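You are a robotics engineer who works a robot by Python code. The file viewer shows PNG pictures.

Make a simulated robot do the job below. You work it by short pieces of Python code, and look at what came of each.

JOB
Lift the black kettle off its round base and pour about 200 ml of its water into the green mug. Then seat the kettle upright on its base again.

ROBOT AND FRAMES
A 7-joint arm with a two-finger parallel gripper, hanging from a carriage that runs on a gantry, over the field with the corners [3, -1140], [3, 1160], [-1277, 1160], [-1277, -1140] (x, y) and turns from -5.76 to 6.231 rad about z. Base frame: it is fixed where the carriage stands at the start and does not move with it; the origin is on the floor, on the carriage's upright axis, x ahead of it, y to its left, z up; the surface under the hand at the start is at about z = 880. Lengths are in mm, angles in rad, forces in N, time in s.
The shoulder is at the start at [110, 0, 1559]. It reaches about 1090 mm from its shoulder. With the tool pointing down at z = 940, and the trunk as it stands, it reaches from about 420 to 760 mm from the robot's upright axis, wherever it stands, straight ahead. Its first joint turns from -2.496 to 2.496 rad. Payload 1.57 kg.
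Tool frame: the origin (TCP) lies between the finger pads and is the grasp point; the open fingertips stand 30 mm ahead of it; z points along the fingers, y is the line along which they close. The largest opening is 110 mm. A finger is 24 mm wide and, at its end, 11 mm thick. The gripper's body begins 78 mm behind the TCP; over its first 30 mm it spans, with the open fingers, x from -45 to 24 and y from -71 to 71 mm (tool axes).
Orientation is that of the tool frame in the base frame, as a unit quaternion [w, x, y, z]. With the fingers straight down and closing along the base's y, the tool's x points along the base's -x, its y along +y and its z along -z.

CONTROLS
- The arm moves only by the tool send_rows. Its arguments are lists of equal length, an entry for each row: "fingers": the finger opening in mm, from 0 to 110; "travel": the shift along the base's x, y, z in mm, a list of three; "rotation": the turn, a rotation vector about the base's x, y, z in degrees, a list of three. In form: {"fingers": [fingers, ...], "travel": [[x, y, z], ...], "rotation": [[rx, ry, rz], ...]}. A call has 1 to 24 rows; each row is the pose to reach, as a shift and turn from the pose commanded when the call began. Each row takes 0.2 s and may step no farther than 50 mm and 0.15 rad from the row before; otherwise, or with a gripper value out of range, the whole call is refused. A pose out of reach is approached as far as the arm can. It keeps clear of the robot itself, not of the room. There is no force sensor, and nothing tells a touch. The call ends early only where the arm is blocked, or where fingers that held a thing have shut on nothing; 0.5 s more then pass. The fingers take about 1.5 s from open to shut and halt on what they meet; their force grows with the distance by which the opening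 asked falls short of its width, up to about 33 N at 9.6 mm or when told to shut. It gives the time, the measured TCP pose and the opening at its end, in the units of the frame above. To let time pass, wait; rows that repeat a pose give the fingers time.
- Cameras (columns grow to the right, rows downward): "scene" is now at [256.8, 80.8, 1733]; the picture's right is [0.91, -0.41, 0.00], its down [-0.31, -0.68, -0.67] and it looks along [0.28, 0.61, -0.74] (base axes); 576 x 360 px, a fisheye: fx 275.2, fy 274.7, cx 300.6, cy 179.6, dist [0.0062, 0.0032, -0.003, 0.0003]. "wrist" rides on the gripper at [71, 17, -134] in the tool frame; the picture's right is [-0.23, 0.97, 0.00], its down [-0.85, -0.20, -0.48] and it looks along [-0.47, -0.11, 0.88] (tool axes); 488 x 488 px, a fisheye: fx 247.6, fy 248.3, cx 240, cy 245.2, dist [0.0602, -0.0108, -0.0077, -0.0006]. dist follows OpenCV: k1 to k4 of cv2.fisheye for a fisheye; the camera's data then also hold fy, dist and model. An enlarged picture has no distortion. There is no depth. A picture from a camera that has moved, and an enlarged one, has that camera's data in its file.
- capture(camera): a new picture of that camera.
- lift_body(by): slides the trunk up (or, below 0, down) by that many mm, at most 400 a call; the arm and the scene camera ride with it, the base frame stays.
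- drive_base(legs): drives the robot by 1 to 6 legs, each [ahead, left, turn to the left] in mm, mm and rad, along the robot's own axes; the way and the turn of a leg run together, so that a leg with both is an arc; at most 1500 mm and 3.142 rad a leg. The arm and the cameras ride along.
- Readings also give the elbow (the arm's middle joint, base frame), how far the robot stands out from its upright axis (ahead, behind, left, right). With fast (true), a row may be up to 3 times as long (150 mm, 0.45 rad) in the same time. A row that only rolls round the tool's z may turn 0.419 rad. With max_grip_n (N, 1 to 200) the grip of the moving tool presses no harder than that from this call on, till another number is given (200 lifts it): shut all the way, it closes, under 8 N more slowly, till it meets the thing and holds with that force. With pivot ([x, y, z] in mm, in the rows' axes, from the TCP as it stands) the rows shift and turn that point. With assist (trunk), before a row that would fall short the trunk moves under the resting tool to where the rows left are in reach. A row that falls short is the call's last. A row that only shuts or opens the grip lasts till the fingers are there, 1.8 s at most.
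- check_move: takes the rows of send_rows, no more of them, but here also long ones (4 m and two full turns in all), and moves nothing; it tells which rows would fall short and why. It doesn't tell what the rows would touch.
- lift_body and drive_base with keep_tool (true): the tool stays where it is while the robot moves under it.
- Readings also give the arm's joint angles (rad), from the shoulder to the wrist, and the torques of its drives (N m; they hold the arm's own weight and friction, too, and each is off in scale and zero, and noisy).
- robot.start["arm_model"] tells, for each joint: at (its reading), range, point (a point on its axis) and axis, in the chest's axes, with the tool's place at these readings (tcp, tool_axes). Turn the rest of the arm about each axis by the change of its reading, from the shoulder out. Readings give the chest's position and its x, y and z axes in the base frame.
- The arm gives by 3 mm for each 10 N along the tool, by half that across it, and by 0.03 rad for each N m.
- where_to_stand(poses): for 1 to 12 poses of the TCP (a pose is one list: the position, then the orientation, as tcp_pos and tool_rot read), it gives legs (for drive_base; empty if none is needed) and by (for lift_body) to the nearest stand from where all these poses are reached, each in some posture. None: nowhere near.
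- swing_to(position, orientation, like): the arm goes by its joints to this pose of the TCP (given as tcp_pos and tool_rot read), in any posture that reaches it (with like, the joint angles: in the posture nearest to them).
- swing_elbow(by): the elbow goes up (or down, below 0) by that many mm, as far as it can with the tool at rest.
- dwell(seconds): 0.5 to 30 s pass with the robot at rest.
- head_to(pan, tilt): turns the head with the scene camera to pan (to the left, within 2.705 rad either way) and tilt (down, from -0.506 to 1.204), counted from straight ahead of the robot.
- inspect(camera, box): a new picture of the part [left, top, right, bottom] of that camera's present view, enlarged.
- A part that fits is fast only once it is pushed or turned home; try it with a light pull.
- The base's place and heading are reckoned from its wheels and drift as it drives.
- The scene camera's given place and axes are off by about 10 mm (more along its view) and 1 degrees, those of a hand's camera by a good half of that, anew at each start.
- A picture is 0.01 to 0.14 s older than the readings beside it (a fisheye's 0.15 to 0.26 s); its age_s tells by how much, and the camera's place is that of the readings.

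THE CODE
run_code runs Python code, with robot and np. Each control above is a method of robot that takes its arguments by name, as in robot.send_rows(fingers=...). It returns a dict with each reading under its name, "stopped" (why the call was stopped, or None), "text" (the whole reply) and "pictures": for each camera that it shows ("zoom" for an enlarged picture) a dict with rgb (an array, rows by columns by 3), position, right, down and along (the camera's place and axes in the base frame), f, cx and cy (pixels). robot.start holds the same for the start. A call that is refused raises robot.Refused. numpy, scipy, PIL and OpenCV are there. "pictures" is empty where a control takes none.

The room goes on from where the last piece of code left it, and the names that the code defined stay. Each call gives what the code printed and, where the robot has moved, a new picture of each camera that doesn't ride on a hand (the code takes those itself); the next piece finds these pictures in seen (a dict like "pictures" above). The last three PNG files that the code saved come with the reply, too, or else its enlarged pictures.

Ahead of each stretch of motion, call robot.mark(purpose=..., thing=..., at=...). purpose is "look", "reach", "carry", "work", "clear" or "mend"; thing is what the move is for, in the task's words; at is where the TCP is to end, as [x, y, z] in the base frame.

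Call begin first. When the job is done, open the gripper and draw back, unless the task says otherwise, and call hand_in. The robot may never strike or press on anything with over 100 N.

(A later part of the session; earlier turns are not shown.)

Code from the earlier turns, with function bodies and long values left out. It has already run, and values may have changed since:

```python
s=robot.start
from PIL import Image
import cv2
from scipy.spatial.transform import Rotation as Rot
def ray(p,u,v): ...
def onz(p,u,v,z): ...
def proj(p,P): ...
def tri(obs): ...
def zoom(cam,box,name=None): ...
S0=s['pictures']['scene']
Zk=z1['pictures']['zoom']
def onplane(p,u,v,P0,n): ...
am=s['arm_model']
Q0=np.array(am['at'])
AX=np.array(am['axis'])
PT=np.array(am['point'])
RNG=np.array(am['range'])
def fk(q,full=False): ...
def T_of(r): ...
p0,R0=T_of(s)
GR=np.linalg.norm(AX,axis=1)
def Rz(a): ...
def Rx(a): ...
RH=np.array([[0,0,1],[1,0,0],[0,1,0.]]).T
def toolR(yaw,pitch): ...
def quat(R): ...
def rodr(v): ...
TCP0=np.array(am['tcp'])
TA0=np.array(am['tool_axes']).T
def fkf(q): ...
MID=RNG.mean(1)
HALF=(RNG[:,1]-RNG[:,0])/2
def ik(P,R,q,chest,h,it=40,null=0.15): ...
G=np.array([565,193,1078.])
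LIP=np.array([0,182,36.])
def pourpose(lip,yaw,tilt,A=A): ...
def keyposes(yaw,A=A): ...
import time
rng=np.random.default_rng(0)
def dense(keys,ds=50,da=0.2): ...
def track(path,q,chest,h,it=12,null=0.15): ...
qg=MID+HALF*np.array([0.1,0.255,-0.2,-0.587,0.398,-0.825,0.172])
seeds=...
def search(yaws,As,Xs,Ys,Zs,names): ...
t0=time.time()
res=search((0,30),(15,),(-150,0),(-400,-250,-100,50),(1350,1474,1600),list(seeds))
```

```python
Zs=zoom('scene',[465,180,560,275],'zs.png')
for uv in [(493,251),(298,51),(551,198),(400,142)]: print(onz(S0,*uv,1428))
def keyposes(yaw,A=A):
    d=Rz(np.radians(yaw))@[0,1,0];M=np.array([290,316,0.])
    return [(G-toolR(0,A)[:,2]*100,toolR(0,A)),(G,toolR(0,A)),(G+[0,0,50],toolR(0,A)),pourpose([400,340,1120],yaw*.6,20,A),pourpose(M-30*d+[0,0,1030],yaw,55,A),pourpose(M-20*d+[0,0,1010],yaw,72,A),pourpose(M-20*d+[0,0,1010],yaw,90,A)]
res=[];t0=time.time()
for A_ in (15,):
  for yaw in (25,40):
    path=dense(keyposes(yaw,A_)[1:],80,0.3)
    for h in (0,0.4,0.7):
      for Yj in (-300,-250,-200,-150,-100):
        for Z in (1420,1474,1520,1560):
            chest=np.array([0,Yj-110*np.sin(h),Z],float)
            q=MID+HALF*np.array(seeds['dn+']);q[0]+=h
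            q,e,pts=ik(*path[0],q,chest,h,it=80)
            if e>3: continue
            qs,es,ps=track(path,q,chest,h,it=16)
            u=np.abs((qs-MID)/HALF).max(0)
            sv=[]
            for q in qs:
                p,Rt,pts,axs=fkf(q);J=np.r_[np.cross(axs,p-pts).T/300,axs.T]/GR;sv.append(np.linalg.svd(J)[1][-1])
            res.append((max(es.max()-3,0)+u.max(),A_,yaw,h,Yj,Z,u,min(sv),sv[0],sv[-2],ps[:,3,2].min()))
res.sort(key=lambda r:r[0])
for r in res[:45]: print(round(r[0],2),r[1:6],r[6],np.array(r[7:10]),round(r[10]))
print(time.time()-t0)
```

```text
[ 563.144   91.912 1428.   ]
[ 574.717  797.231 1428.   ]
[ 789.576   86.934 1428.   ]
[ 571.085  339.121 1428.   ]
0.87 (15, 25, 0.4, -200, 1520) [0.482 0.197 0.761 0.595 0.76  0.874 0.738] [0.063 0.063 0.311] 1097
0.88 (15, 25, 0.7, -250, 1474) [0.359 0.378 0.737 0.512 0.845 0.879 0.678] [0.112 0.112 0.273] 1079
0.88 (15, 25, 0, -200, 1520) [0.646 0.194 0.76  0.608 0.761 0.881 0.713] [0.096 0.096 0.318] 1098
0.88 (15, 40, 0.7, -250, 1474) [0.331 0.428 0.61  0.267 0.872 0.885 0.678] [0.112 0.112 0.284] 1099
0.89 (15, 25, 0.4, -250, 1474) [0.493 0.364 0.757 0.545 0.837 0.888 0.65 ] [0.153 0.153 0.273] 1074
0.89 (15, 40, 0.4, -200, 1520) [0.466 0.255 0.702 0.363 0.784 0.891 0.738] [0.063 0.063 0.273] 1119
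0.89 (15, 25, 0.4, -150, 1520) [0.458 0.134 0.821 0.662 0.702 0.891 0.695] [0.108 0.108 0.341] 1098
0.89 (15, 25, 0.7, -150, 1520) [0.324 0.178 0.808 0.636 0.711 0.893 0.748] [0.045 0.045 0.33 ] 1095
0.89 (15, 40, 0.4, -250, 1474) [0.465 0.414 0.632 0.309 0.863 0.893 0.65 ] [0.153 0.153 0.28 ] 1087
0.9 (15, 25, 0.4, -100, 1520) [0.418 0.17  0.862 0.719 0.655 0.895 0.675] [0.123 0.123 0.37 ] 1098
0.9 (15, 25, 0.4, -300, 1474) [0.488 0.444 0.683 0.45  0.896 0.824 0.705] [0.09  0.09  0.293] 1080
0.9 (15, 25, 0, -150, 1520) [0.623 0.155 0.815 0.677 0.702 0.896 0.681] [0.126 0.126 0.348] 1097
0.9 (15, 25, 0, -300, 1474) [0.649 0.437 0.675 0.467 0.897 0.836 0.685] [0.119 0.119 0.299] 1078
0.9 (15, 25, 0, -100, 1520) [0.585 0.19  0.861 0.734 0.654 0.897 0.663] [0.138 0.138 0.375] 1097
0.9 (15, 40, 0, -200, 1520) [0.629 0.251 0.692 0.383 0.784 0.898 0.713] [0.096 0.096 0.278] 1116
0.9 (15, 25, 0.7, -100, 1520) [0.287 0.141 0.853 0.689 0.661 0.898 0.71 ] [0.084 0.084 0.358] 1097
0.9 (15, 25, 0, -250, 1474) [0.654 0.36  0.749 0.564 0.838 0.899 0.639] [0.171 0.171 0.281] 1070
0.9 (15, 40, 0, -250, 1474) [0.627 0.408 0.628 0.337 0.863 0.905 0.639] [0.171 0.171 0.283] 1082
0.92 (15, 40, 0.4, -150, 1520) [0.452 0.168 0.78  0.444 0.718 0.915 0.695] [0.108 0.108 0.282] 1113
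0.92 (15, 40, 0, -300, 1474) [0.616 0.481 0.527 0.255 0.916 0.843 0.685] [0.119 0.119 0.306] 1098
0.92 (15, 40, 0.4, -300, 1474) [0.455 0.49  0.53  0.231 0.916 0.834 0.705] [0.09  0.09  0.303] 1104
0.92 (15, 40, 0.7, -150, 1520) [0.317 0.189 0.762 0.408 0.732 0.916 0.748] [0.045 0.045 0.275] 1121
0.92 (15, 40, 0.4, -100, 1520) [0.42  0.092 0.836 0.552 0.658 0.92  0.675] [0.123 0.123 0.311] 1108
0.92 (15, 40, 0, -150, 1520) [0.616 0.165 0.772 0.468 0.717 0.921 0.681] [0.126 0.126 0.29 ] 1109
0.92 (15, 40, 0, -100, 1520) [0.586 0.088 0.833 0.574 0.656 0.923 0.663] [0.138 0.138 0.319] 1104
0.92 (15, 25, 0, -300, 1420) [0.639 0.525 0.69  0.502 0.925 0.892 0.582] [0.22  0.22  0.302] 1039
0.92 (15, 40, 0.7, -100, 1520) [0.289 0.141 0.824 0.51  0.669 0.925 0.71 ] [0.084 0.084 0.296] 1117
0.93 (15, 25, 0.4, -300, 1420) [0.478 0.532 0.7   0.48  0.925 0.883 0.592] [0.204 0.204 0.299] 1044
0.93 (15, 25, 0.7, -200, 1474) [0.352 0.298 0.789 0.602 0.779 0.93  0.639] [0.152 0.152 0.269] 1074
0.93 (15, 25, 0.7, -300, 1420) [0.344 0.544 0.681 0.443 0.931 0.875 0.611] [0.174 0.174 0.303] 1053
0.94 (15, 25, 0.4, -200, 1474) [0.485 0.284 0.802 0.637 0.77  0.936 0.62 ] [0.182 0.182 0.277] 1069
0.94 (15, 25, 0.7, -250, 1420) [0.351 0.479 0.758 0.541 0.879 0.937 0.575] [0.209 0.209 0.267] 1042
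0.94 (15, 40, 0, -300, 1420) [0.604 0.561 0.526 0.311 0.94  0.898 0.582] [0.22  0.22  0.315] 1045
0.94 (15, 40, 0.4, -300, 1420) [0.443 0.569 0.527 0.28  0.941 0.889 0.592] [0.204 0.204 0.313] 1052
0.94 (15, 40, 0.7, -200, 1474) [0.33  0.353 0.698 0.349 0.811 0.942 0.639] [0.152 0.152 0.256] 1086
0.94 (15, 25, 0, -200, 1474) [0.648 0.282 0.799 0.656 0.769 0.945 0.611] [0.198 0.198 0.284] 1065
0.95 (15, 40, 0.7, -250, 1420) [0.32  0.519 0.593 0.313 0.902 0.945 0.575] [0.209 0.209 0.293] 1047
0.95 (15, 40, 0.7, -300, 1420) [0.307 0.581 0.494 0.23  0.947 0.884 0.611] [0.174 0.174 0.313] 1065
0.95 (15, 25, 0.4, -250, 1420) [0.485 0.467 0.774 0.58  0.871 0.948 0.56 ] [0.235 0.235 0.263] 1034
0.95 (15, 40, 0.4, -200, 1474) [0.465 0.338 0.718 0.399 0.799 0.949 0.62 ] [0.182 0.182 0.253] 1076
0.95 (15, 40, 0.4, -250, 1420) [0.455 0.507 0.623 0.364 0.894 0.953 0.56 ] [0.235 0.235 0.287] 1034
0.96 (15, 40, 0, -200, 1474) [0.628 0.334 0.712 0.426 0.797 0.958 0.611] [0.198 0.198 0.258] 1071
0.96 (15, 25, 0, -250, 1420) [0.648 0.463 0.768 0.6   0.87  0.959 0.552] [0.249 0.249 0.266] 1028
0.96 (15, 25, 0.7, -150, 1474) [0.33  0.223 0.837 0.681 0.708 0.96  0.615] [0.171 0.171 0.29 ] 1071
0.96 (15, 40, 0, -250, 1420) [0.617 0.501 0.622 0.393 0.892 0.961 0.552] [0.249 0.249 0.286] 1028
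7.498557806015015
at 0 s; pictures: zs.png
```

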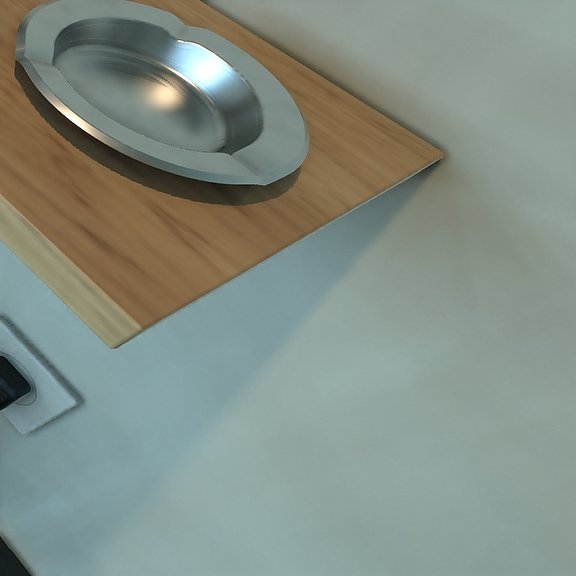

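```python
def pourkeys(yaw,A_):
    d=Rz(np.radians(yaw))@[0,1,0];M=np.array([290,316,0.])
    return [pourpose(M-40*d+[0,0,1170],yaw,0,A_),pourpose(M-30*d+[0,0,1030],yaw,55,A_),pourpose(M-20*d+[0,0,1010],yaw,72,A_),pourpose(M-20*d+[0,0,1010],yaw,90,A_)]
def minsv(q):
    p,Rt,pts,axs=fkf(q);J=np.r_[np.cross(axs,p-pts).T/300,axs.T]/GR;return np.linalg.svd(J)[1][-1]
t0=time.time()
for nm in ('up-','dn+'):
  res=[]
  for yaw in (0,25):
    path=dense(pourkeys(yaw,15),100,0.3)
    for X in (-450,-350,-250,-150):
      for Y in (-200,-100,0,100,200,300):
        for Z in (1400,1474,1560):
            chest=np.array([X,Y,Z],float)
            q,e,pts=ik(*path[0],MID+HALF*np.array(seeds[nm]),chest,0,it=50)
            if e>3: continue
            qs,es,ps=track(path,q,chest,0,it=16)
            u=np.abs((qs-MID)/HALF).max(0)
            res.append((max(es.max()-3,0)+u.max(),yaw,X,Y,Z,((qs-MID)/HALF)[0],((qs-MID)/HALF)[-1],min(minsv(q) for q in qs)))
  res.sort(key=lambda r:r[0]);print(nm)
  for r in res[:16]: print(round(r[0],2),r[1:5],r[5].round(2),r[6].round(2),round(r[7],2))
print(time.time()-t0)
def rows_for(path,Pc,Rc,fing):
    if np.isscalar(fing): fing=[fing]*len(path)
    return dict(fingers=[float(f) for f in fing],travel=[[float(x) for x in (P-Pc)] for P,R in path],rotation=[[float(x) for x in np.degrees(Rot.from_matrix(R@Rc.T).as_rotvec())] for P,R in path])
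kp=keyposes(25)
print(robot.check_move(**rows_for(kp,p0,R0,60))['text'])
```

```text
up-
0.92 (0, -250, -200, 1560) [ 0.28  0.13 -0.41 -0.48  0.4  -0.77  0.18] [-0.22  0.91 -0.17 -0.74  0.1  -0.45  0.72] 0.17
0.93 (0, -350, -200, 1474) [ 0.23  0.27 -0.43 -0.42  0.48 -0.78  0.27] [-0.16  0.9  -0.2  -0.44  0.09 -0.73  0.74] 0.19
0.99 (0, -250, -100, 1560) [ 0.35  0.18 -0.39 -0.52  0.36 -0.83  0.18] [-0.08  0.96 -0.4  -0.91  0.19 -0.35  0.62] 0.16
1.15 (0, -350, -100, 1474) [ 0.3   0.3  -0.43 -0.45  0.45 -0.85  0.27] [-0.04  1.   -0.4  -0.64  0.14 -0.61  0.68] 0.22
4.86 (0, -450, -100, 1400) [ 0.07  0.44  0.1  -0.37  0.6  -0.96  0.37] [-0.12  0.84 -0.09 -0.12  0.1  -1.    0.7 ] 0.0
31.83 (0, -250, 0, 1560) [ 0.39  0.23 -0.33 -0.5   0.34 -0.92  0.2 ] [ 0.08  1.   -0.68 -1.    0.31 -0.32  0.5 ] 0.14
32.7 (0, -350, -200, 1400) [ 0.31  0.34 -0.65 -0.52  0.48 -0.72  0.27] [-0.15  0.97 -0.23 -0.39  0.1  -0.81  0.76] 0.17
64.47 (0, -350, -100, 1400) [ 0.37  0.38 -0.64 -0.55  0.45 -0.78  0.28] [ 0.11  1.   -0.76 -0.33  0.19 -0.82  0.79] 0.27
78.73 (0, -350, 0, 1474) [ 0.34  0.34 -0.35 -0.43  0.44 -0.94  0.29] [ 0.06  1.   -0.52 -0.77  0.2  -0.56  0.6 ] 0.19
86.85 (0, -350, 0, 1400) [ 0.41  0.42 -0.57 -0.54  0.44 -0.87  0.3 ] [ 0.28  1.   -1.   -0.17  0.21 -0.9   0.8 ] 0.26
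92.9 (25, -150, -200, 1474) [ 0.19  0.32 -0.42 -0.46  0.42 -0.91  0.28] [-0.13  1.   -0.53 -0.8   0.21 -0.55  0.6 ] 0.22
148.05 (25, -150, -200, 1400) [ 0.26  0.4  -0.63 -0.55  0.43 -0.85  0.29] [ 0.1   1.   -1.   -0.16  0.21 -0.9   0.81] 0.25
155.74 (0, -350, 100, 1400) [ 0.42  0.44 -0.44 -0.46  0.44 -0.99  0.34] [ 0.41  1.   -1.   -0.13  0.24 -0.93  0.76] 0.23
239.99 (25, -150, -100, 1474) [ 0.27  0.35 -0.44 -0.51  0.37 -0.96  0.27] [-0.05  1.   -0.59 -1.    0.31 -0.46  0.44] 0.18
375.72 (0, -250, 0, 1474) [ 0.48  0.31 -0.57 -0.67  0.35 -0.82  0.2 ] [ 0.12  1.   -0.84 -1.    0.43 -0.56  0.47] 0.16
508.09 (0, -250, 100, 1474) [ 0.49  0.38 -0.47 -0.61  0.34 -0.94  0.22] [ 0.3   1.   -1.   -1.    0.55 -0.83  0.38] 0.17
dn+
0.81 (0, -250, -100, 1560) [-0.14 -0.03  0.23  0.2  -0.35  0.7  -0.6 ] [-0.47  0.23  0.69  0.08 -0.81  0.77 -0.31] 0.19
0.81 (0, -150, -100, 1560) [-0.16 -0.25  0.25  0.46 -0.33  0.59 -0.58] [-0.52  0.07  0.79  0.34 -0.73  0.81 -0.16] 0.31
0.82 (0, -150, -200, 1560) [-0.23 -0.21  0.14  0.45 -0.38  0.51 -0.58] [-0.58  0.22  0.69  0.1  -0.82  0.75 -0.22] 0.29
0.84 (0, -150, 0, 1560) [-0.08 -0.23  0.36  0.39 -0.29  0.72 -0.58] [-0.43 -0.04  0.84  0.54 -0.68  0.82 -0.12] 0.27
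0.84 (0, -250, 0, 1560) [-0.03  0.02  0.19  0.11 -0.39  0.84 -0.61] [-0.41  0.12  0.76  0.25 -0.74  0.83 -0.29] 0.15
0.87 (0, -150, -200, 1474) [-0.24 -0.22  0.19  0.64 -0.43  0.42 -0.46] [-0.57  0.36  0.7   0.11 -0.85  0.87 -0.22] 0.29
0.88 (25, -150, -200, 1474) [-0.2   0.16  0.15  0.13 -0.4   0.8  -0.53] [-0.52  0.44  0.58  0.02 -0.88  0.87 -0.4 ] 0.17
0.89 (0, -250, -100, 1474) [-0.14 -0.08  0.32  0.46 -0.34  0.58 -0.48] [-0.46  0.37  0.69  0.1  -0.84  0.89 -0.31] 0.27
0.89 (0, -250, -200, 1560) [-0.2  -0.02  0.17  0.21 -0.36  0.6  -0.61] [-0.5   0.38  0.55 -0.13 -0.89  0.68 -0.33] 0.21
0.89 (0, -350, 0, 1474) [ 0.01  0.2   0.08  0.06 -0.43  0.83 -0.55] [-0.33  0.45  0.58 -0.01 -0.89  0.86 -0.42] 0.15
0.9 (0, -150, 100, 1560) [ 0.02 -0.11  0.35  0.23 -0.32  0.9  -0.58] [-0.31 -0.09  0.86  0.68 -0.64  0.83 -0.13] 0.18
0.92 (0, -250, -200, 1474) [-0.22 -0.06  0.25  0.45 -0.38  0.5  -0.49] [-0.48  0.49  0.55 -0.09 -0.92  0.78 -0.32] 0.28
0.94 (0, -350, -100, 1474) [-0.1   0.16  0.17  0.12 -0.39  0.72 -0.54] [-0.37  0.53  0.47 -0.15 -0.94  0.77 -0.4 ] 0.18
0.94 (0, -150, -100, 1474) [-0.14 -0.26  0.28  0.67 -0.37  0.51 -0.46] [-0.52  0.23  0.83  0.35 -0.73  0.94 -0.15] 0.26
0.94 (0, -150, -200, 1400) [-0.25 -0.19  0.28  0.74 -0.47  0.36 -0.36] [-0.56  0.51  0.67  0.09 -0.9   0.94 -0.24] 0.27
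0.95 (0, -350, 0, 1400) [-0.05  0.18  0.29  0.26 -0.35  0.74 -0.43] [-0.31  0.57  0.53 -0.02 -0.93  0.93 -0.42] 0.22
8.57122802734375
would fall short: row 1, 2, 4, 5, 6, 7 (row 1: joint 2, 6 at its end (1 is at the shoulder); short by 285.0 mm and 1.641 rad; the last pose is in reach with the trunk moved by -50.0 mm; with assist the robot looks for a place from which the rows are in reach)
at 0 s; pictures: scene
```

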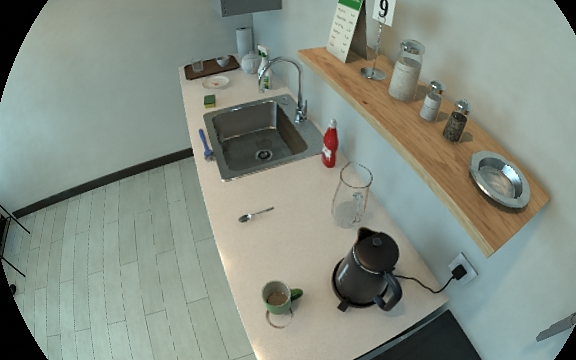

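```python
def show_swing(qa,qb,chest,h,n=10):
    Rc=Rz(h);Pa=Rc@fkf(qa)[0]+chest;Pb=Rc@fkf(qb)[0]+chest;u=(Pb-Pa)/np.linalg.norm(Pb-Pa)
    for t in np.linspace(0,1,n+1):
        p,Rt,pts,axs=fkf(qa+(qb-qa)*t);p=Rc@p+chest;pts=(Rc@pts.T).T+chest
        dev=np.linalg.norm(p-Pa-u*np.clip((p-Pa)@u,0,np.linalg.norm(Pb-Pa)))
        print(round(t,1),'tcp',p.round(),'z',(Rc@Rt[:,2]).round(2),'wrist',pts[5].round(),'elbow',pts[3].round(),'dev',round(dev))
qs0=np.array(s['joint angles'])
for chest,h,P,R in [(np.array([0,-210,1474.]),0.0,[565,60,1120],toolR(0,0)),(np.array([0,-210,1474.]),0.0,[540,60,1120],toolR(-25,-10)),(np.array([0,-1,1474.]),0.0,[565,60,1120],toolR(0,0))]:
    q,e,pts=ik(np.array(P),R,MID+HALF*np.array(seeds['dn+']),chest,h,it=120)
    print(q,e);show_swing(qs0,q,chest,h)
```

```text
[-0.562  0.098  0.249  0.364 -1.192  0.358 -1.352] 1.1368683772161603e-13
0.0 tcp [ 719. -395. 1288.] z [ 0.01 -0.   -1.  ] wrist [ 717. -395. 1521.] elbow [ 502. -391. 1524.] dev 0
0.1 tcp [ 831. -388. 1269.] z [ 0.35 -0.01 -0.94] wrist [ 749. -385. 1488.] elbow [ 535. -376. 1483.] dev 113
0.2 tcp [ 919. -386. 1254.] z [ 0.62 -0.07 -0.78] wrist [ 775. -369. 1437.] elbow [ 561. -349. 1433.] dev 203
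0.3 tcp [ 976. -384. 1239.] z [ 0.8  -0.17 -0.58] wrist [ 790. -346. 1373.] elbow [ 578. -314. 1375.] dev 263
0.4 tcp [1002. -374. 1227.] z [ 0.91 -0.25 -0.33] wrist [ 790. -317. 1304.] elbow [ 580. -272. 1314.] dev 290
0.5 tcp [ 998. -344. 1224.] z [ 0.97 -0.25 -0.06] wrist [ 773. -286. 1237.] elbow [ 566. -231. 1254.] dev 291
0.6 tcp [ 968. -286. 1227.] z [ 0.97 -0.12  0.2 ] wrist [ 741. -257. 1180.] elbow [ 537. -194. 1198.] dev 275
0.7 tcp [ 912. -198. 1229.] z [0.91 0.15 0.39] wrist [ 700. -233. 1138.] elbow [ 496. -168. 1149.] dev 246
0.8 tcp [ 825.  -91. 1216.] z [0.73 0.52 0.44] wrist [ 654. -213. 1115.] elbow [ 447. -155. 1111.] dev 199
0.9 tcp [ 707.    6. 1179.] z [0.42 0.86 0.3 ] wrist [ 609. -194. 1110.] elbow [ 399. -156. 1085.] dev 119
1.0 tcp [ 565.   60. 1120.] z [ 0.  1. -0.] wrist [ 565. -173. 1120.] elbow [ 355. -170. 1073.] dev 0
[-0.697 -0.015  0.289  0.449 -1.776  0.148 -0.787] 5.147390503530811e-13
0.0 tcp [ 719. -395. 1288.] z [ 0.01 -0.   -1.  ] wrist [ 717. -395. 1521.] elbow [ 502. -391. 1524.] dev 0
0.1 tcp [ 822. -398. 1257.] z [ 0.3  -0.04 -0.95] wrist [ 753. -388. 1479.] elbow [ 538. -374. 1473.] dev 108
0.2 tcp [ 898. -406. 1218.] z [ 0.51 -0.14 -0.85] wrist [ 778. -372. 1416.] elbow [ 566. -342. 1409.] dev 192
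0.3 tcp [ 939. -415. 1176.] z [ 0.65 -0.29 -0.7 ] wrist [ 786. -347. 1339.] elbow [ 577. -299. 1338.] dev 247
0.4 tcp [ 947. -417. 1144.] z [ 0.75 -0.43 -0.5 ] wrist [ 772. -316. 1261.] elbow [ 568. -251. 1265.] dev 270
0.5 tcp [ 930. -399. 1134.] z [ 0.83 -0.5  -0.25] wrist [ 737. -283. 1193.] elbow [ 536. -206. 1196.] dev 262
0.6 tcp [ 898. -349. 1147.] z [ 0.91 -0.41  0.01] wrist [ 685. -254. 1145.] elbow [ 486. -174. 1136.] dev 231
0.7 tcp [ 852. -260. 1171.] z [ 0.97 -0.14  0.22] wrist [ 626. -229. 1120.] elbow [ 425. -159. 1090.] dev 193
0.8 tcp [ 781. -141. 1182.] z [0.92 0.27 0.27] wrist [ 566. -204. 1119.] elbow [ 362. -165. 1061.] dev 154
0.9 tcp [ 676.  -21. 1165.] z [0.73 0.67 0.13] wrist [ 505. -177. 1135.] elbow [ 308. -189. 1051.] dev 97
1.0 tcp [ 540.   60. 1120.] z [ 0.42  0.89 -0.17] wrist [ 443. -148. 1161.] elbow [ 270. -225. 1060.] dev 0
[-0.143  0.129  0.269  0.326 -1.071  0.522 -1.418] 4.28979547864511e-12
0.0 tcp [ 719. -186. 1288.] z [ 0.01 -0.   -1.  ] wrist [ 717. -186. 1521.] elbow [ 502. -182. 1524.] dev 0
0.1 tcp [ 831. -209. 1274.] z [ 0.39 -0.03 -0.92] wrist [ 741. -203. 1489.] elbow [ 527. -185. 1486.] dev 115
0.2 tcp [ 916. -245. 1269.] z [ 0.67 -0.12 -0.73] wrist [ 759. -216. 1440.] elbow [ 547. -179. 1439.] dev 206
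0.3 tcp [ 964. -283. 1269.] z [ 0.84 -0.26 -0.47] wrist [ 768. -222. 1378.] elbow [ 561. -166. 1385.] dev 265
0.4 tcp [ 978. -307. 1271.] z [ 0.92 -0.36 -0.17] wrist [ 765. -223. 1311.] elbow [ 564. -146. 1327.] dev 287
0.5 tcp [ 962. -303. 1277.] z [ 0.92 -0.36  0.14] wrist [ 748. -218. 1245.] elbow [ 556. -124. 1270.] dev 270
0.6 tcp [ 926. -259. 1282.] z [ 0.89 -0.21  0.41] wrist [ 719. -211. 1188.] elbow [ 536. -101. 1216.] dev 220
0.7 tcp [ 872. -178. 1275.] z [0.82 0.11 0.56] wrist [ 681. -203. 1145.] elbow [ 505.  -82. 1169.] dev 154
0.8 tcp [ 796.  -77. 1245.] z [0.67 0.51 0.54] wrist [ 639. -195. 1119.] elbow [ 466.  -69. 1131.] dev 124
0.9 tcp [ 693.   13. 1188.] z [0.4  0.86 0.33] wrist [ 600. -186. 1111.] elbow [ 422.  -65. 1105.] dev 84
1.0 tcp [ 565.   60. 1120.] z [ 0.  1. -0.] wrist [ 565. -173. 1120.] elbow [ 379.  -69. 1092.] dev 0
at 0 s; pictures: none, as the robot has not moved
```

```python
robot.mark(purpose='look',thing='black kettle and the space beside it',at=[717,-183,1285])
r=robot.head_to(pan=-0.15,tilt=0.65)
print(r['text'])
S1=robot.capture(camera='scene')['pictures']['scene'];r1=r
print({a:b for a,b in S1.items() if a!='rgb'})
Image.fromarray(S1['rgb']).resize((1440,900),Image.LANCZOS).save('s1.png')
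def zoomat(cam,pic,P,half,name=None):
    u,v=proj(pic,P)[0];H,W=pic['rgb'].shape[:2]
    return zoom(cam,[int(max(0,u-half)),int(max(0,v-half)),int(min(W,u+half)),int(min(H,v+half))],name)
Zk1=zoomat('scene',S1,[565,275,1020],58,'zk1.png')
Zf1=zoomat('scene',S1,[717,-183,1300],45,'zf1.png')
```

```text
time_s: 1.9
tcp_pos: [717.1, -183.1, 1285.0]
tool_rot: [0.0, 0.0, 1.0, 0.0]
gripper_width: 110.1
joint angles: [0.967, 0.634, -0.422, 0.072, 0.278, -0.686, -0.014]
joint torques: [-0.89, 13.68, 4.48, 4.41, -0.09, 0.14, -0.34]
elbow: [503.1, -182.4, 1525.3]
trunk travel left (down, up): [-413.0, 182.0]
robot x, y, heading: [3.6, -1.2, 0.002]
stands out: [770.0, 140.0, 106.0, 255.0]
chest position: [-0.4, -1.0, 1473.9]
chest axes: [[1.0, 0.0, 0.0], [0.0, 1.0, 0.0], [0.0, 0.0, 1.0]]
head pan, tilt: [-0.148, 0.651]
{'position': array([ 317.7,  -14.7, 1750.7]), 'right': array([-0.148, -0.989,  0.   ]), 'down': array([-0.599,  0.09 , -0.796]), 'along': array([ 0.787, -0.118, -0.605]), 'f': 275.2, 'cx': 300.6, 'cy': 179.6, 'fy': 274.7, 'dist': array([ 0.006,  0.003, -0.003,  0.   ]), 'model': 'fisheye', 'age_s': 0.183}
at 2 s; pictures: scene, s1.png, zk1.png, zf1.png
```

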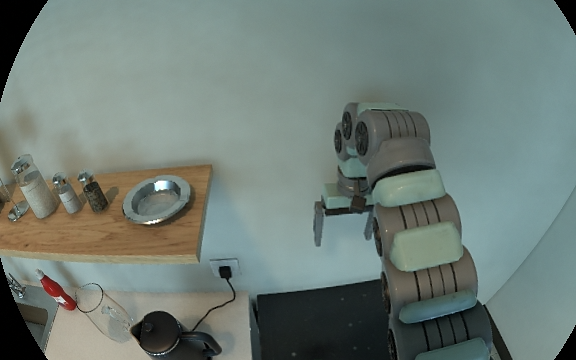

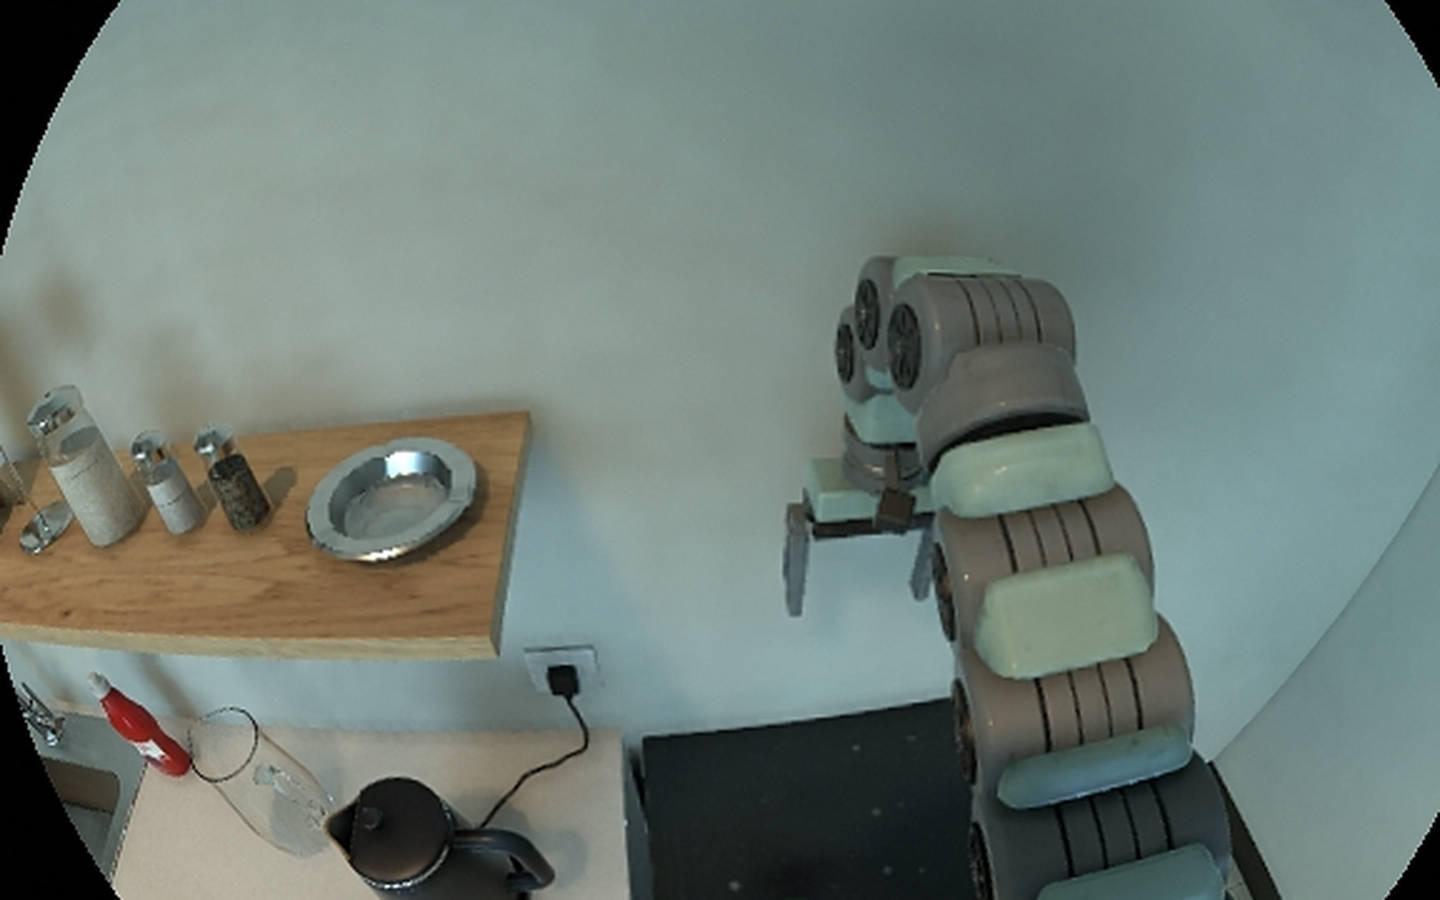

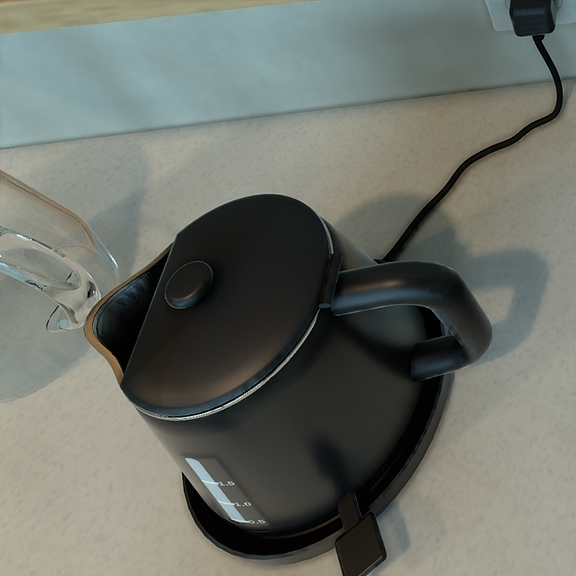

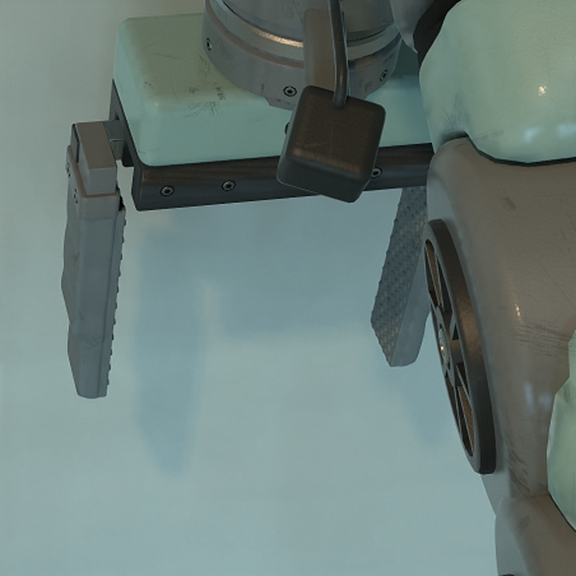

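```python
SEG=[(0,85,(0,0,-1))]+[(1,z,(0,-1,0)) for z in (0,-65,-130)]+[(2,z,(-1,0,0)) for z in (-195,-260)]+[(3,z,(0,-1,0)) for z in (-325.5,-390.5,-455.5,-520.5)]+[(4,-586,(0,0,-1))]+[(5,z,(0,-1,0)) for z in (-645,-710,-775)]+[(6,-835,(0,0,-1))]
ZT=-1008.
def rax(a,th):
    c,s_=np.cos(th),np.sin(th)
    if a[0]: s_*=a[0];return np.array([[1,0,0],[0,c,-s_],[0,s_,c]])
    if a[1]: s_*=a[1];return np.array([[c,0,s_],[0,1,0],[-s_,0,c]])
    s_*=a[2];return np.array([[c,-s_,0],[s_,c,0],[0,0,1]])
GRP=np.zeros((len(SEG),7))
for i,sg in enumerate(SEG): GRP[i,sg[0]]=1
def fk2(q):
    R=np.eye(3);p=np.array([110.,0,85]);zp=85;pts=[];axs=[]
    for j,z,a in SEG:
        p=p+R[:,2]*(z-zp);zp=z;pts.append(p);axs.append(R@a);R=R@rax(a,q[j])
    p=p+R[:,2]*(ZT-zp);pts=np.array(pts);axs=np.array(axs)
    J=np.r_[np.cross(axs,p-pts).T,axs.T]@GRP
    return p,R@np.diag([-1,1,-1.]),pts,J
print(fk2(Q0)[:2],TCP0)
def ik(P,R,q,chest,h,it=40,null=0.15):
    Rc=Rz(h);P=Rc.T@(np.array(P)-chest);R=Rc.T@R;q=np.array(q,float)
    for k in range(it):
        p,Rt,pts,J=fk2(q)
        e=np.r_[(P-p)/300,cv2.Rodrigues(R@Rt.T)[0].ravel()]
        J=J/GR;J[:3]/=300
        u=(q-MID)/HALF
        Wi=np.ones(7)
        for rep in range(3):
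            Jw=J*Wi;Jp=Wi[:,None]*Jw.T@np.linalg.inv(Jw@Jw.T+1e-3*np.eye(6))
            g=-u**3/(HALF*GR)*null*(k<it-5)*Wi
            d=Jp@e+(np.eye(7)-Jp@J)@g
            bad=(np.abs(u)>0.999)&(d*u>0)
            if not bad.any(): break
            Wi[bad]=0
        d*=min(1,0.3/max(np.abs(d).max(),1e-9))
        q=np.clip(q+d/GR,RNG[:,0],RNG[:,1])
    p,Rt,pts,J=fk2(q)
    return q,np.linalg.norm(P-p)+300*np.linalg.norm(cv2.Rodrigues(R@Rt.T)[0]),(Rc@pts.T).T+chest
def minsv(q):
    J=fk2(q)[3]/GR;J[:3]/=300;return np.linalg.svd(J)[1][-1]
t0=time.time()
for chest,h in [([0,0,1474],0),([0,-200,1474],0),([-150,-200,1474],0)]:
    chest=np.array(chest,float);print(chest,h)
    for P,R in [keyposes(20)[i] for i in (1,4,6)]:
        sols=[]
        for n in range(20):
            q,err,pts=ik(P,R,MID+HALF*rng.uniform(-.9,.9,7),chest,h,it=80)
            if err<1 and not any(np.abs((q-x)*GR).max()<.5 for x in sols):
                sols.append(q);print('  ',(q-MID)/HALF,'elbow',pts[9].round(),'minz',pts[:,2].min().round(),'maxx',pts[:,0].max().round())
        print('  --')
print(time.time()-t0)
```

```text
(array([ 716.949, -183.714, -187.97 ]), array([[-1.   ,  0.   ,  0.001],
       [ 0.   ,  1.   , -0.   ],
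       [-0.001, -0.   , -1.   ]])) [ 717.3 -184.  -188.4]
[   0.    0. 1474.] 0
   [-0.056  0.034  0.365  0.06  -0.324  0.891 -0.605] elbow [ 353.  -90. 1057.] minz 1013.0 maxx 565.0
   [ 0.014  0.653  0.276 -0.953 -0.644  0.973 -0.955] elbow [ 506. -102. 1215.] minz 1018.0 maxx 565.0
   [ 0.019  0.043  0.213  0.098  0.709 -0.903  0.456] elbow [ 351.  -83. 1049.] minz 1011.0 maxx 565.0
   [ 0.478  0.355 -0.705 -0.624 -0.702  0.803 -0.789] elbow [ 414. -146. 1147.] minz 1018.0 maxx 565.0
   [ 0.485  0.339 -0.712 -0.61   0.386 -0.804  0.264] elbow [ 411. -145. 1144.] minz 1018.0 maxx 565.0
   [ 0.997 -0.394 -0.718 -0.599  0.945  0.917 -0.651] elbow [ 362.  -88. 1087.] minz 1018.0 maxx 565.0
   [-0.747 -0.663  0.749 -0.214 -0.769 -0.82   0.304] elbow [ 394. -135. 1127.] minz 1018.0 maxx 565.0
  --
   [ 0.122  0.012  0.642  0.949  0.789 -0.915  0.8  ] elbow [ 314. -180. 1209.] minz 1166.0 maxx 407.0
   [ 0.121  0.014  0.659  0.95  -0.305  0.907 -0.249] elbow [ 313. -182. 1211.] minz 1168.0 maxx 407.0
  --
  --
[   0. -200. 1474.] 0
   [-0.29   0.05   0.44  -0.001 -0.243  0.692 -0.658] elbow [ 376. -165. 1066.] minz 1014.0 maxx 565.0
   [ 0.876 -0.954 -0.753  0.095 -0.427 -0.999  0.182] elbow [ 453.  -87. 1194.] minz 1018.0 maxx 565.0
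   [-0.925 -0.563  0.742 -0.327 -0.724 -0.681  0.299] elbow [ 406. -180. 1110.] minz 1018.0 maxx 565.0
   [-0.067  0.065 -0.019  0.092  0.646 -0.719  0.425] elbow [ 366. -151. 1049.] minz 1011.0 maxx 565.0
   [-0.597  0.111  0.846 -0.547  0.999 -0.909  0.338] elbow [ 379. -100. 1119.] minz 1018.0 maxx 565.0
   [-0.255  0.63   0.49  -0.941  0.6   -0.948  0.112] elbow [ 493. -110. 1210.] minz 1018.0 maxx 565.0
  --
   [-0.155  0.027  0.608  0.908  0.628 -0.807  0.908] elbow [ 388. -209. 1205.] minz 1165.0 maxx 416.0
   [-0.158  0.028  0.647  0.907 -0.46   0.789 -0.14 ] elbow [ 389. -213. 1210.] minz 1169.0 maxx 416.0
  --
  --
[-150. -200. 1474.] 0
  --
   [-0.198  0.184  0.553  0.551  0.581 -0.911  0.774] elbow [ 300. -178. 1218.] minz 1189.0 maxx 407.0
   [-0.213  0.179  0.618  0.539 -0.499  0.894 -0.276] elbow [ 300. -182. 1224.] minz 1193.0 maxx 407.0
  --
  --
5.4869303703308105
at 2 s; pictures: none, as the robot has not moved
```

```python
def best_ik(P,R,chest,h,seedlist,it=50):
    best=None
    for sd in seedlist:
        q,e,pts=ik(P,R,MID+HALF*np.array(sd),chest,h,it=it)
        c=np.abs((q-MID)/HALF).max()+max(e-1,0)/100
        if best is None or c<best[0]: best=(c,q,pts)
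    return best
SD=[[0,0.1,0.4,0.5,0.6,-0.8,0.7],[0,0.6,-0.2,-0.4,0.2,-0.6,0.5]]
t0=time.time()
Ys=(-600,-500,-400,-300,-200,-100,0,100)
print('Y',Ys)
for label,(P,R) in [('grasp',keyposes(0)[1]),('pour yaw-20',pourkeys(-20,15)[-1]),('pour yaw0',pourkeys(0,15)[-1]),('pour yaw30',pourkeys(30,15)[-1])]:
    print(label)
    for Z in (1300,1400,1500,1620):
        for X in ((0,-100) if label=='grasp' else (0,-150,-300,-450)):
            print(Z,X,[round(best_ik(P,R,np.array([X,Y,Z],float),0,SD,35)[0],2) for Y in Ys])
print(time.time()-t0)
```

```text
500 0 [np.float64(2.35), np.float64(1.62), np.float64(1.01), np.float64(0.66), np.float64(0.71), np.float64(0.76), np.float64(0.84), np.float64(0.95)]
1500 -100 [np.float64(3.85), np.float64(2.52), np.float64(1.76), np.float64(1.31), np.float64(1.14), np.float64(1.11), np.float64(1.25), np.float64(1.48)]
1620 0 [np.float64(3.39), np.float64(2.51), np.float64(1.83), np.float64(1.54), np.float64(1.36), np.float64(1.33), np.float64(1.42), np.float64(1.79)]
1620 -100 [np.float64(4.0), np.float64(3.06), np.float64(2.66), np.float64(2.13), np.float64(1.95), np.float64(1.92), np.float64(2.02), np.float64(2.29)]
pour yaw-20
1300 0 [np.float64(2.82), np.float64(1.76), np.float64(1.0), np.float64(2.54), np.float64(2.32), np.float64(4.12), np.float64(3.95), np.float64(3.31)]
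1300 -150 [np.float64(2.87), np.float64(2.5), np.float64(1.0), np.float64(1.11), np.float64(2.39), np.float64(2.7), np.float64(3.12), np.float64(2.66)]
1300 -300 [np.float64(3.73), np.float64(2.68), np.float64(1.77), np.float64(0.98), np.float64(1.13), np.float64(1.21), np.float64(1.71), np.float64(2.11)]
1300 -450 [np.float64(4.29), np.float64(3.51), np.float64(2.85), np.float64(2.45), np.float64(1.57), np.float64(0.98), np.float64(1.0), np.float64(1.04)]
1400 0 [np.float64(2.66), np.float64(1.93), np.float64(1.91), np.float64(1.95), np.float64(1.78), np.float64(4.06), np.float64(3.77), np.float64(3.16)]
1400 -150 [np.float64(2.71), np.float64(1.73), np.float64(0.95), np.float64(1.09), np.float64(2.31), np.float64(2.77), np.float64(2.71), np.float64(2.39)]
1400 -300 [np.float64(3.44), np.float64(2.6), np.float64(1.55), np.float64(0.94), np.float64(1.0), np.float64(1.5), np.float64(1.86), np.float64(1.73)]
1400 -450 [np.float64(4.19), np.float64(3.36), np.float64(2.51), np.float64(1.79), np.float64(1.21), np.float64(0.9), np.float64(0.93), np.float64(0.96)]
1500 0 [np.float64(2.53), np.float64(1.85), np.float64(1.54), np.float64(1.3), np.float64(1.27), np.float64(3.69), np.float64(3.64), np.float64(3.13)]
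1500 -150 [np.float64(2.84), np.float64(1.65), np.float64(0.94), np.float64(1.05), np.float64(1.93), np.float64(2.39), np.float64(2.71), np.float64(2.02)]
1500 -300 [np.float64(3.18), np.float64(2.26), np.float64(1.37), np.float64(0.91), np.float64(1.0), np.float64(1.23), np.float64(1.22), np.float64(1.18)]
1500 -450 [np.float64(4.08), np.float64(3.36), np.float64(2.47), np.float64(1.6), np.float64(0.96), np.float64(0.87), np.float64(0.91), np.float64(0.99)]
1620 0 [np.float64(2.7), np.float64(1.77), np.float64(0.99), np.float64(0.98), np.float64(1.0), np.float64(1.16), np.float64(2.8), np.float64(2.8)]
1620 -150 [np.float64(3.1), np.float64(1.73), np.float64(0.98), np.float64(1.07), np.float64(1.73), np.float64(1.97), np.float64(1.87), np.float64(1.52)]
1620 -300 [np.float64(3.59), np.float64(2.49), np.float64(1.47), np.float64(0.9), np.float64(0.94), np.float64(0.99), np.float64(1.0), np.float64(1.0)]
1620 -450 [np.float64(4.67), np.float64(3.45), np.float64(2.52), np.float64(1.72), np.float64(1.02), np.float64(0.81), np.float64(0.86), np.float64(0.97)]
pour yaw0
1300 0 [np.float64(2.81), np.float64(1.61), np.float64(1.0), np.float64(2.01), np.float64(2.52), np.float64(3.28), np.float64(2.98), np.float64(2.39)]
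1300 -150 [np.float64(2.98), np.float64(2.35), np.float64(1.17), np.float64(1.0), np.float64(1.35), np.float64(2.18), np.float64(2.25), np.float64(1.92)]
1300 -300 [np.float64(3.72), np.float64(3.0), np.float64(1.99), np.float64(1.28), np.float64(1.0), np.float64(1.1), np.float64(1.4), np.float64(1.79)]
1300 -450 [np.float64(4.77), np.float64(3.72), np.float64(3.47), np.float64(2.84), np.float64(1.79), np.float64(1.42), np.float64(1.08), np.float64(1.2)]
1400 0 [np.float64(2.24), np.float64(1.29), np.float64(1.0), np.float64(1.89), np.float64(2.6), np.float64(3.2), np.float64(2.71), np.float64(2.18)]
1400 -150 [np.float64(2.83), np.float64(1.71), np.float64(0.92), np.float64(0.97), np.float64(1.67), np.float64(1.87), np.float64(1.68), np.float64(1.31)]
1400 -300 [np.float64(3.58), np.float64(2.71), np.float64(1.76), np.float64(0.9), np.float64(0.93), np.float64(1.15), np.float64(1.6), np.float64(1.88)]
1400 -450 [np.float64(4.24), np.float64(3.4), np.float64(2.67), np.float64(2.02), np.float64(1.69), np.float64(0.97), np.float64(0.92), np.float64(0.95)]
1500 0 [np.float64(2.27), np.float64(1.11), np.float64(1.0), np.float64(1.49), np.float64(2.23), np.float64(2.84), np.float64(2.44), np.float64(2.27)]
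1500 -150 [np.float64(2.6), np.float64(1.58), np.float64(0.87), np.float64(1.0), np.float64(1.24), np.float64(1.28), np.float64(1.22), np.float64(1.0)]
1500 -300 [np.float64(3.25), np.float64(2.35), np.float64(1.5), np.float64(0.84), np.float64(0.91), np.float64(1.35), np.float64(1.39), np.float64(1.42)]
1500 -450 [np.float64(4.05), np.float64(3.34), np.float64(2.55), np.float64(1.86), np.float64(1.3), np.float64(0.84), np.float64(0.85), np.float64(0.84)]
1620 0 [np.float64(2.24), np.float64(1.22), np.float64(0.97), np.float64(1.34), np.float64(1.86), np.float64(1.97), np.float64(2.02), np.float64(2.2)]
1620 -150 [np.float64(2.76), np.float64(1.72), np.float64(0.85), np.float64(0.94), np.float64(1.0), np.float64(1.0), np.float64(1.0), np.float64(0.99)]
1620 -300 [np.float64(3.44), np.float64(2.49), np.float64(1.56), np.float64(0.77), np.float64(0.87), np.float64(0.99), np.float64(1.0), np.float64(1.0)]
1620 -450 [np.float64(4.25), np.float64(3.42), np.float64(2.61), np.float64(1.89), np.float64(1.28), np.float64(0.77), np.float64(0.75), np.float64(0.76)]
pour yaw30
1300 0 [np.float64(2.82), np.float64(2.18), np.float64(0.99), np.float64(1.08), np.float64(1.82), np.float64(2.11), np.float64(1.79), np.float64(1.48)]
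1300 -150 [np.float64(3.99), np.float64(2.99), np.float64(1.89), np.float64(1.03), np.float64(1.22), np.float64(1.71), np.float64(2.42), np.float64(2.34)]
1300 -300 [np.float64(5.06), np.float64(4.12), np.float64(2.9), np.float64(2.33), np.float64(1.22), np.float64(1.32), np.float64(1.5), np.float64(1.7)]
1300 -450 [np.float64(5.61), np.float64(5.27), np.float64(3.74), np.float64(3.77), np.float64(2.64), np.float64(2.33), np.float64(2.75), np.float64(1.61)]
1400 0 [np.float64(2.6), np.float64(1.69), np.float64(0.91), np.float64(1.14), np.float64(1.81), np.float64(1.52), np.float64(1.18), np.float64(1.0)]
1400 -150 [np.float64(3.14), np.float64(2.19), np.float64(1.37), np.float64(0.92), np.float64(1.1), np.float64(1.78), np.float64(1.88), np.float64(1.8)]
1400 -300 [np.float64(3.9), np.float64(3.11), np.float64(2.51), np.float64(1.52), np.float64(0.94), np.float64(0.98), np.float64(1.0), np.float64(1.23)]
1400 -450 [np.float64(4.99), np.float64(4.16), np.float64(3.85), np.float64(2.69), np.float64(2.13), np.float64(1.68), np.float64(1.45), np.float64(1.23)]
1500 0 [np.float64(2.35), np.float64(1.4), np.float64(0.87), np.float64(1.32), np.float64(1.26), np.float64(1.03), np.float64(1.0), np.float64(1.41)]
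1500 -150 [np.float64(2.94), np.float64(1.97), np.float64(1.12), np.float64(0.86), np.float64(1.38), np.float64(1.47), np.float64(1.39), np.float64(1.35)]
1500 -300 [np.float64(3.65), np.float64(2.82), np.float64(2.02), np.float64(1.38), np.float64(0.85), np.float64(0.87), np.float64(1.21), np.float64(1.48)]
1500 -450 [np.float64(4.69), np.float64(3.85), np.float64(3.17), np.float64(2.52), np.float64(1.95), np.float64(1.61), np.float64(1.17), np.float64(0.93)]
1620 0 [np.float64(2.4), np.float64(1.35), np.float64(0.83), np.float64(1.0), np.float64(1.0), np.float64(1.0), np.float64(1.05), np.float64(1.51)]
1620 -150 [np.float64(2.97), np.float64(1.99), np.float64(1.1), np.float64(0.74), np.float64(1.0), np.float64(1.0), np.float64(1.0), np.float64(1.0)]
1620 -300 [np.float64(3.7), np.float64(2.85), np.float64(2.04), np.float64(1.29), np.float64(0.73), np.float64(0.82), np.float64(1.0), np.float64(1.13)]
1620 -450 [np.float64(4.71), np.float64(3.9), np.float64(3.24), np.float64(2.54), np.float64(1.93), np.float64(1.48), np.float64(1.18), np.float64(0.96)]
12.764302015304565
at 2 s; pictures: none, as the robot has not moved
```

```python
from PIL import ImageDraw
def crop(p,box,sc=4,grid=20,pts=None):
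    im=Image.fromarray(p['rgb']).crop(box).resize(((box[2]-box[0])*sc,(box[3]-box[1])*sc),Image.BICUBIC)
    im=Image.fromarray((255*(np.array(im)/255.)**0.65).astype(np.uint8))
    d=ImageDraw.Draw(im)
    if grid:
        for u in range(-(-box[0]//grid)*grid,box[2],grid):
            x=(u-box[0]+.5)*sc;d.text((x+2,0),str(u),fill=(255,0,0))
            for v in range(-(-box[1]//grid)*grid,box[3],grid):
                y=(v-box[1]+.5)*sc;d.ellipse([x-1,y-1,x+1,y+1],fill=(255,0,0))
        for v in range(-(-box[1]//grid)*grid,box[3],grid): d.text((0,(v-box[1]+.5)*sc),str(v),fill=(255,0,0))
    if pts is not None:
        for u,v in pts:
            x=(u-box[0]+.5)*sc;y=(v-box[1]+.5)*sc;d.ellipse([x-1.2,y-1.2,x+1.2,y+1.2],fill=(0,255,0))
    return im
Zc1=zoom('scene',[185,235,275,325],'zc1.png')
crop(Zk,(60,40,460,510),3).save('a.png');crop(Zk1,(70,180,510,576),3).save('b.png')
```

```text
at 2 s; pictures: zc1.png, a.png, b.png
```

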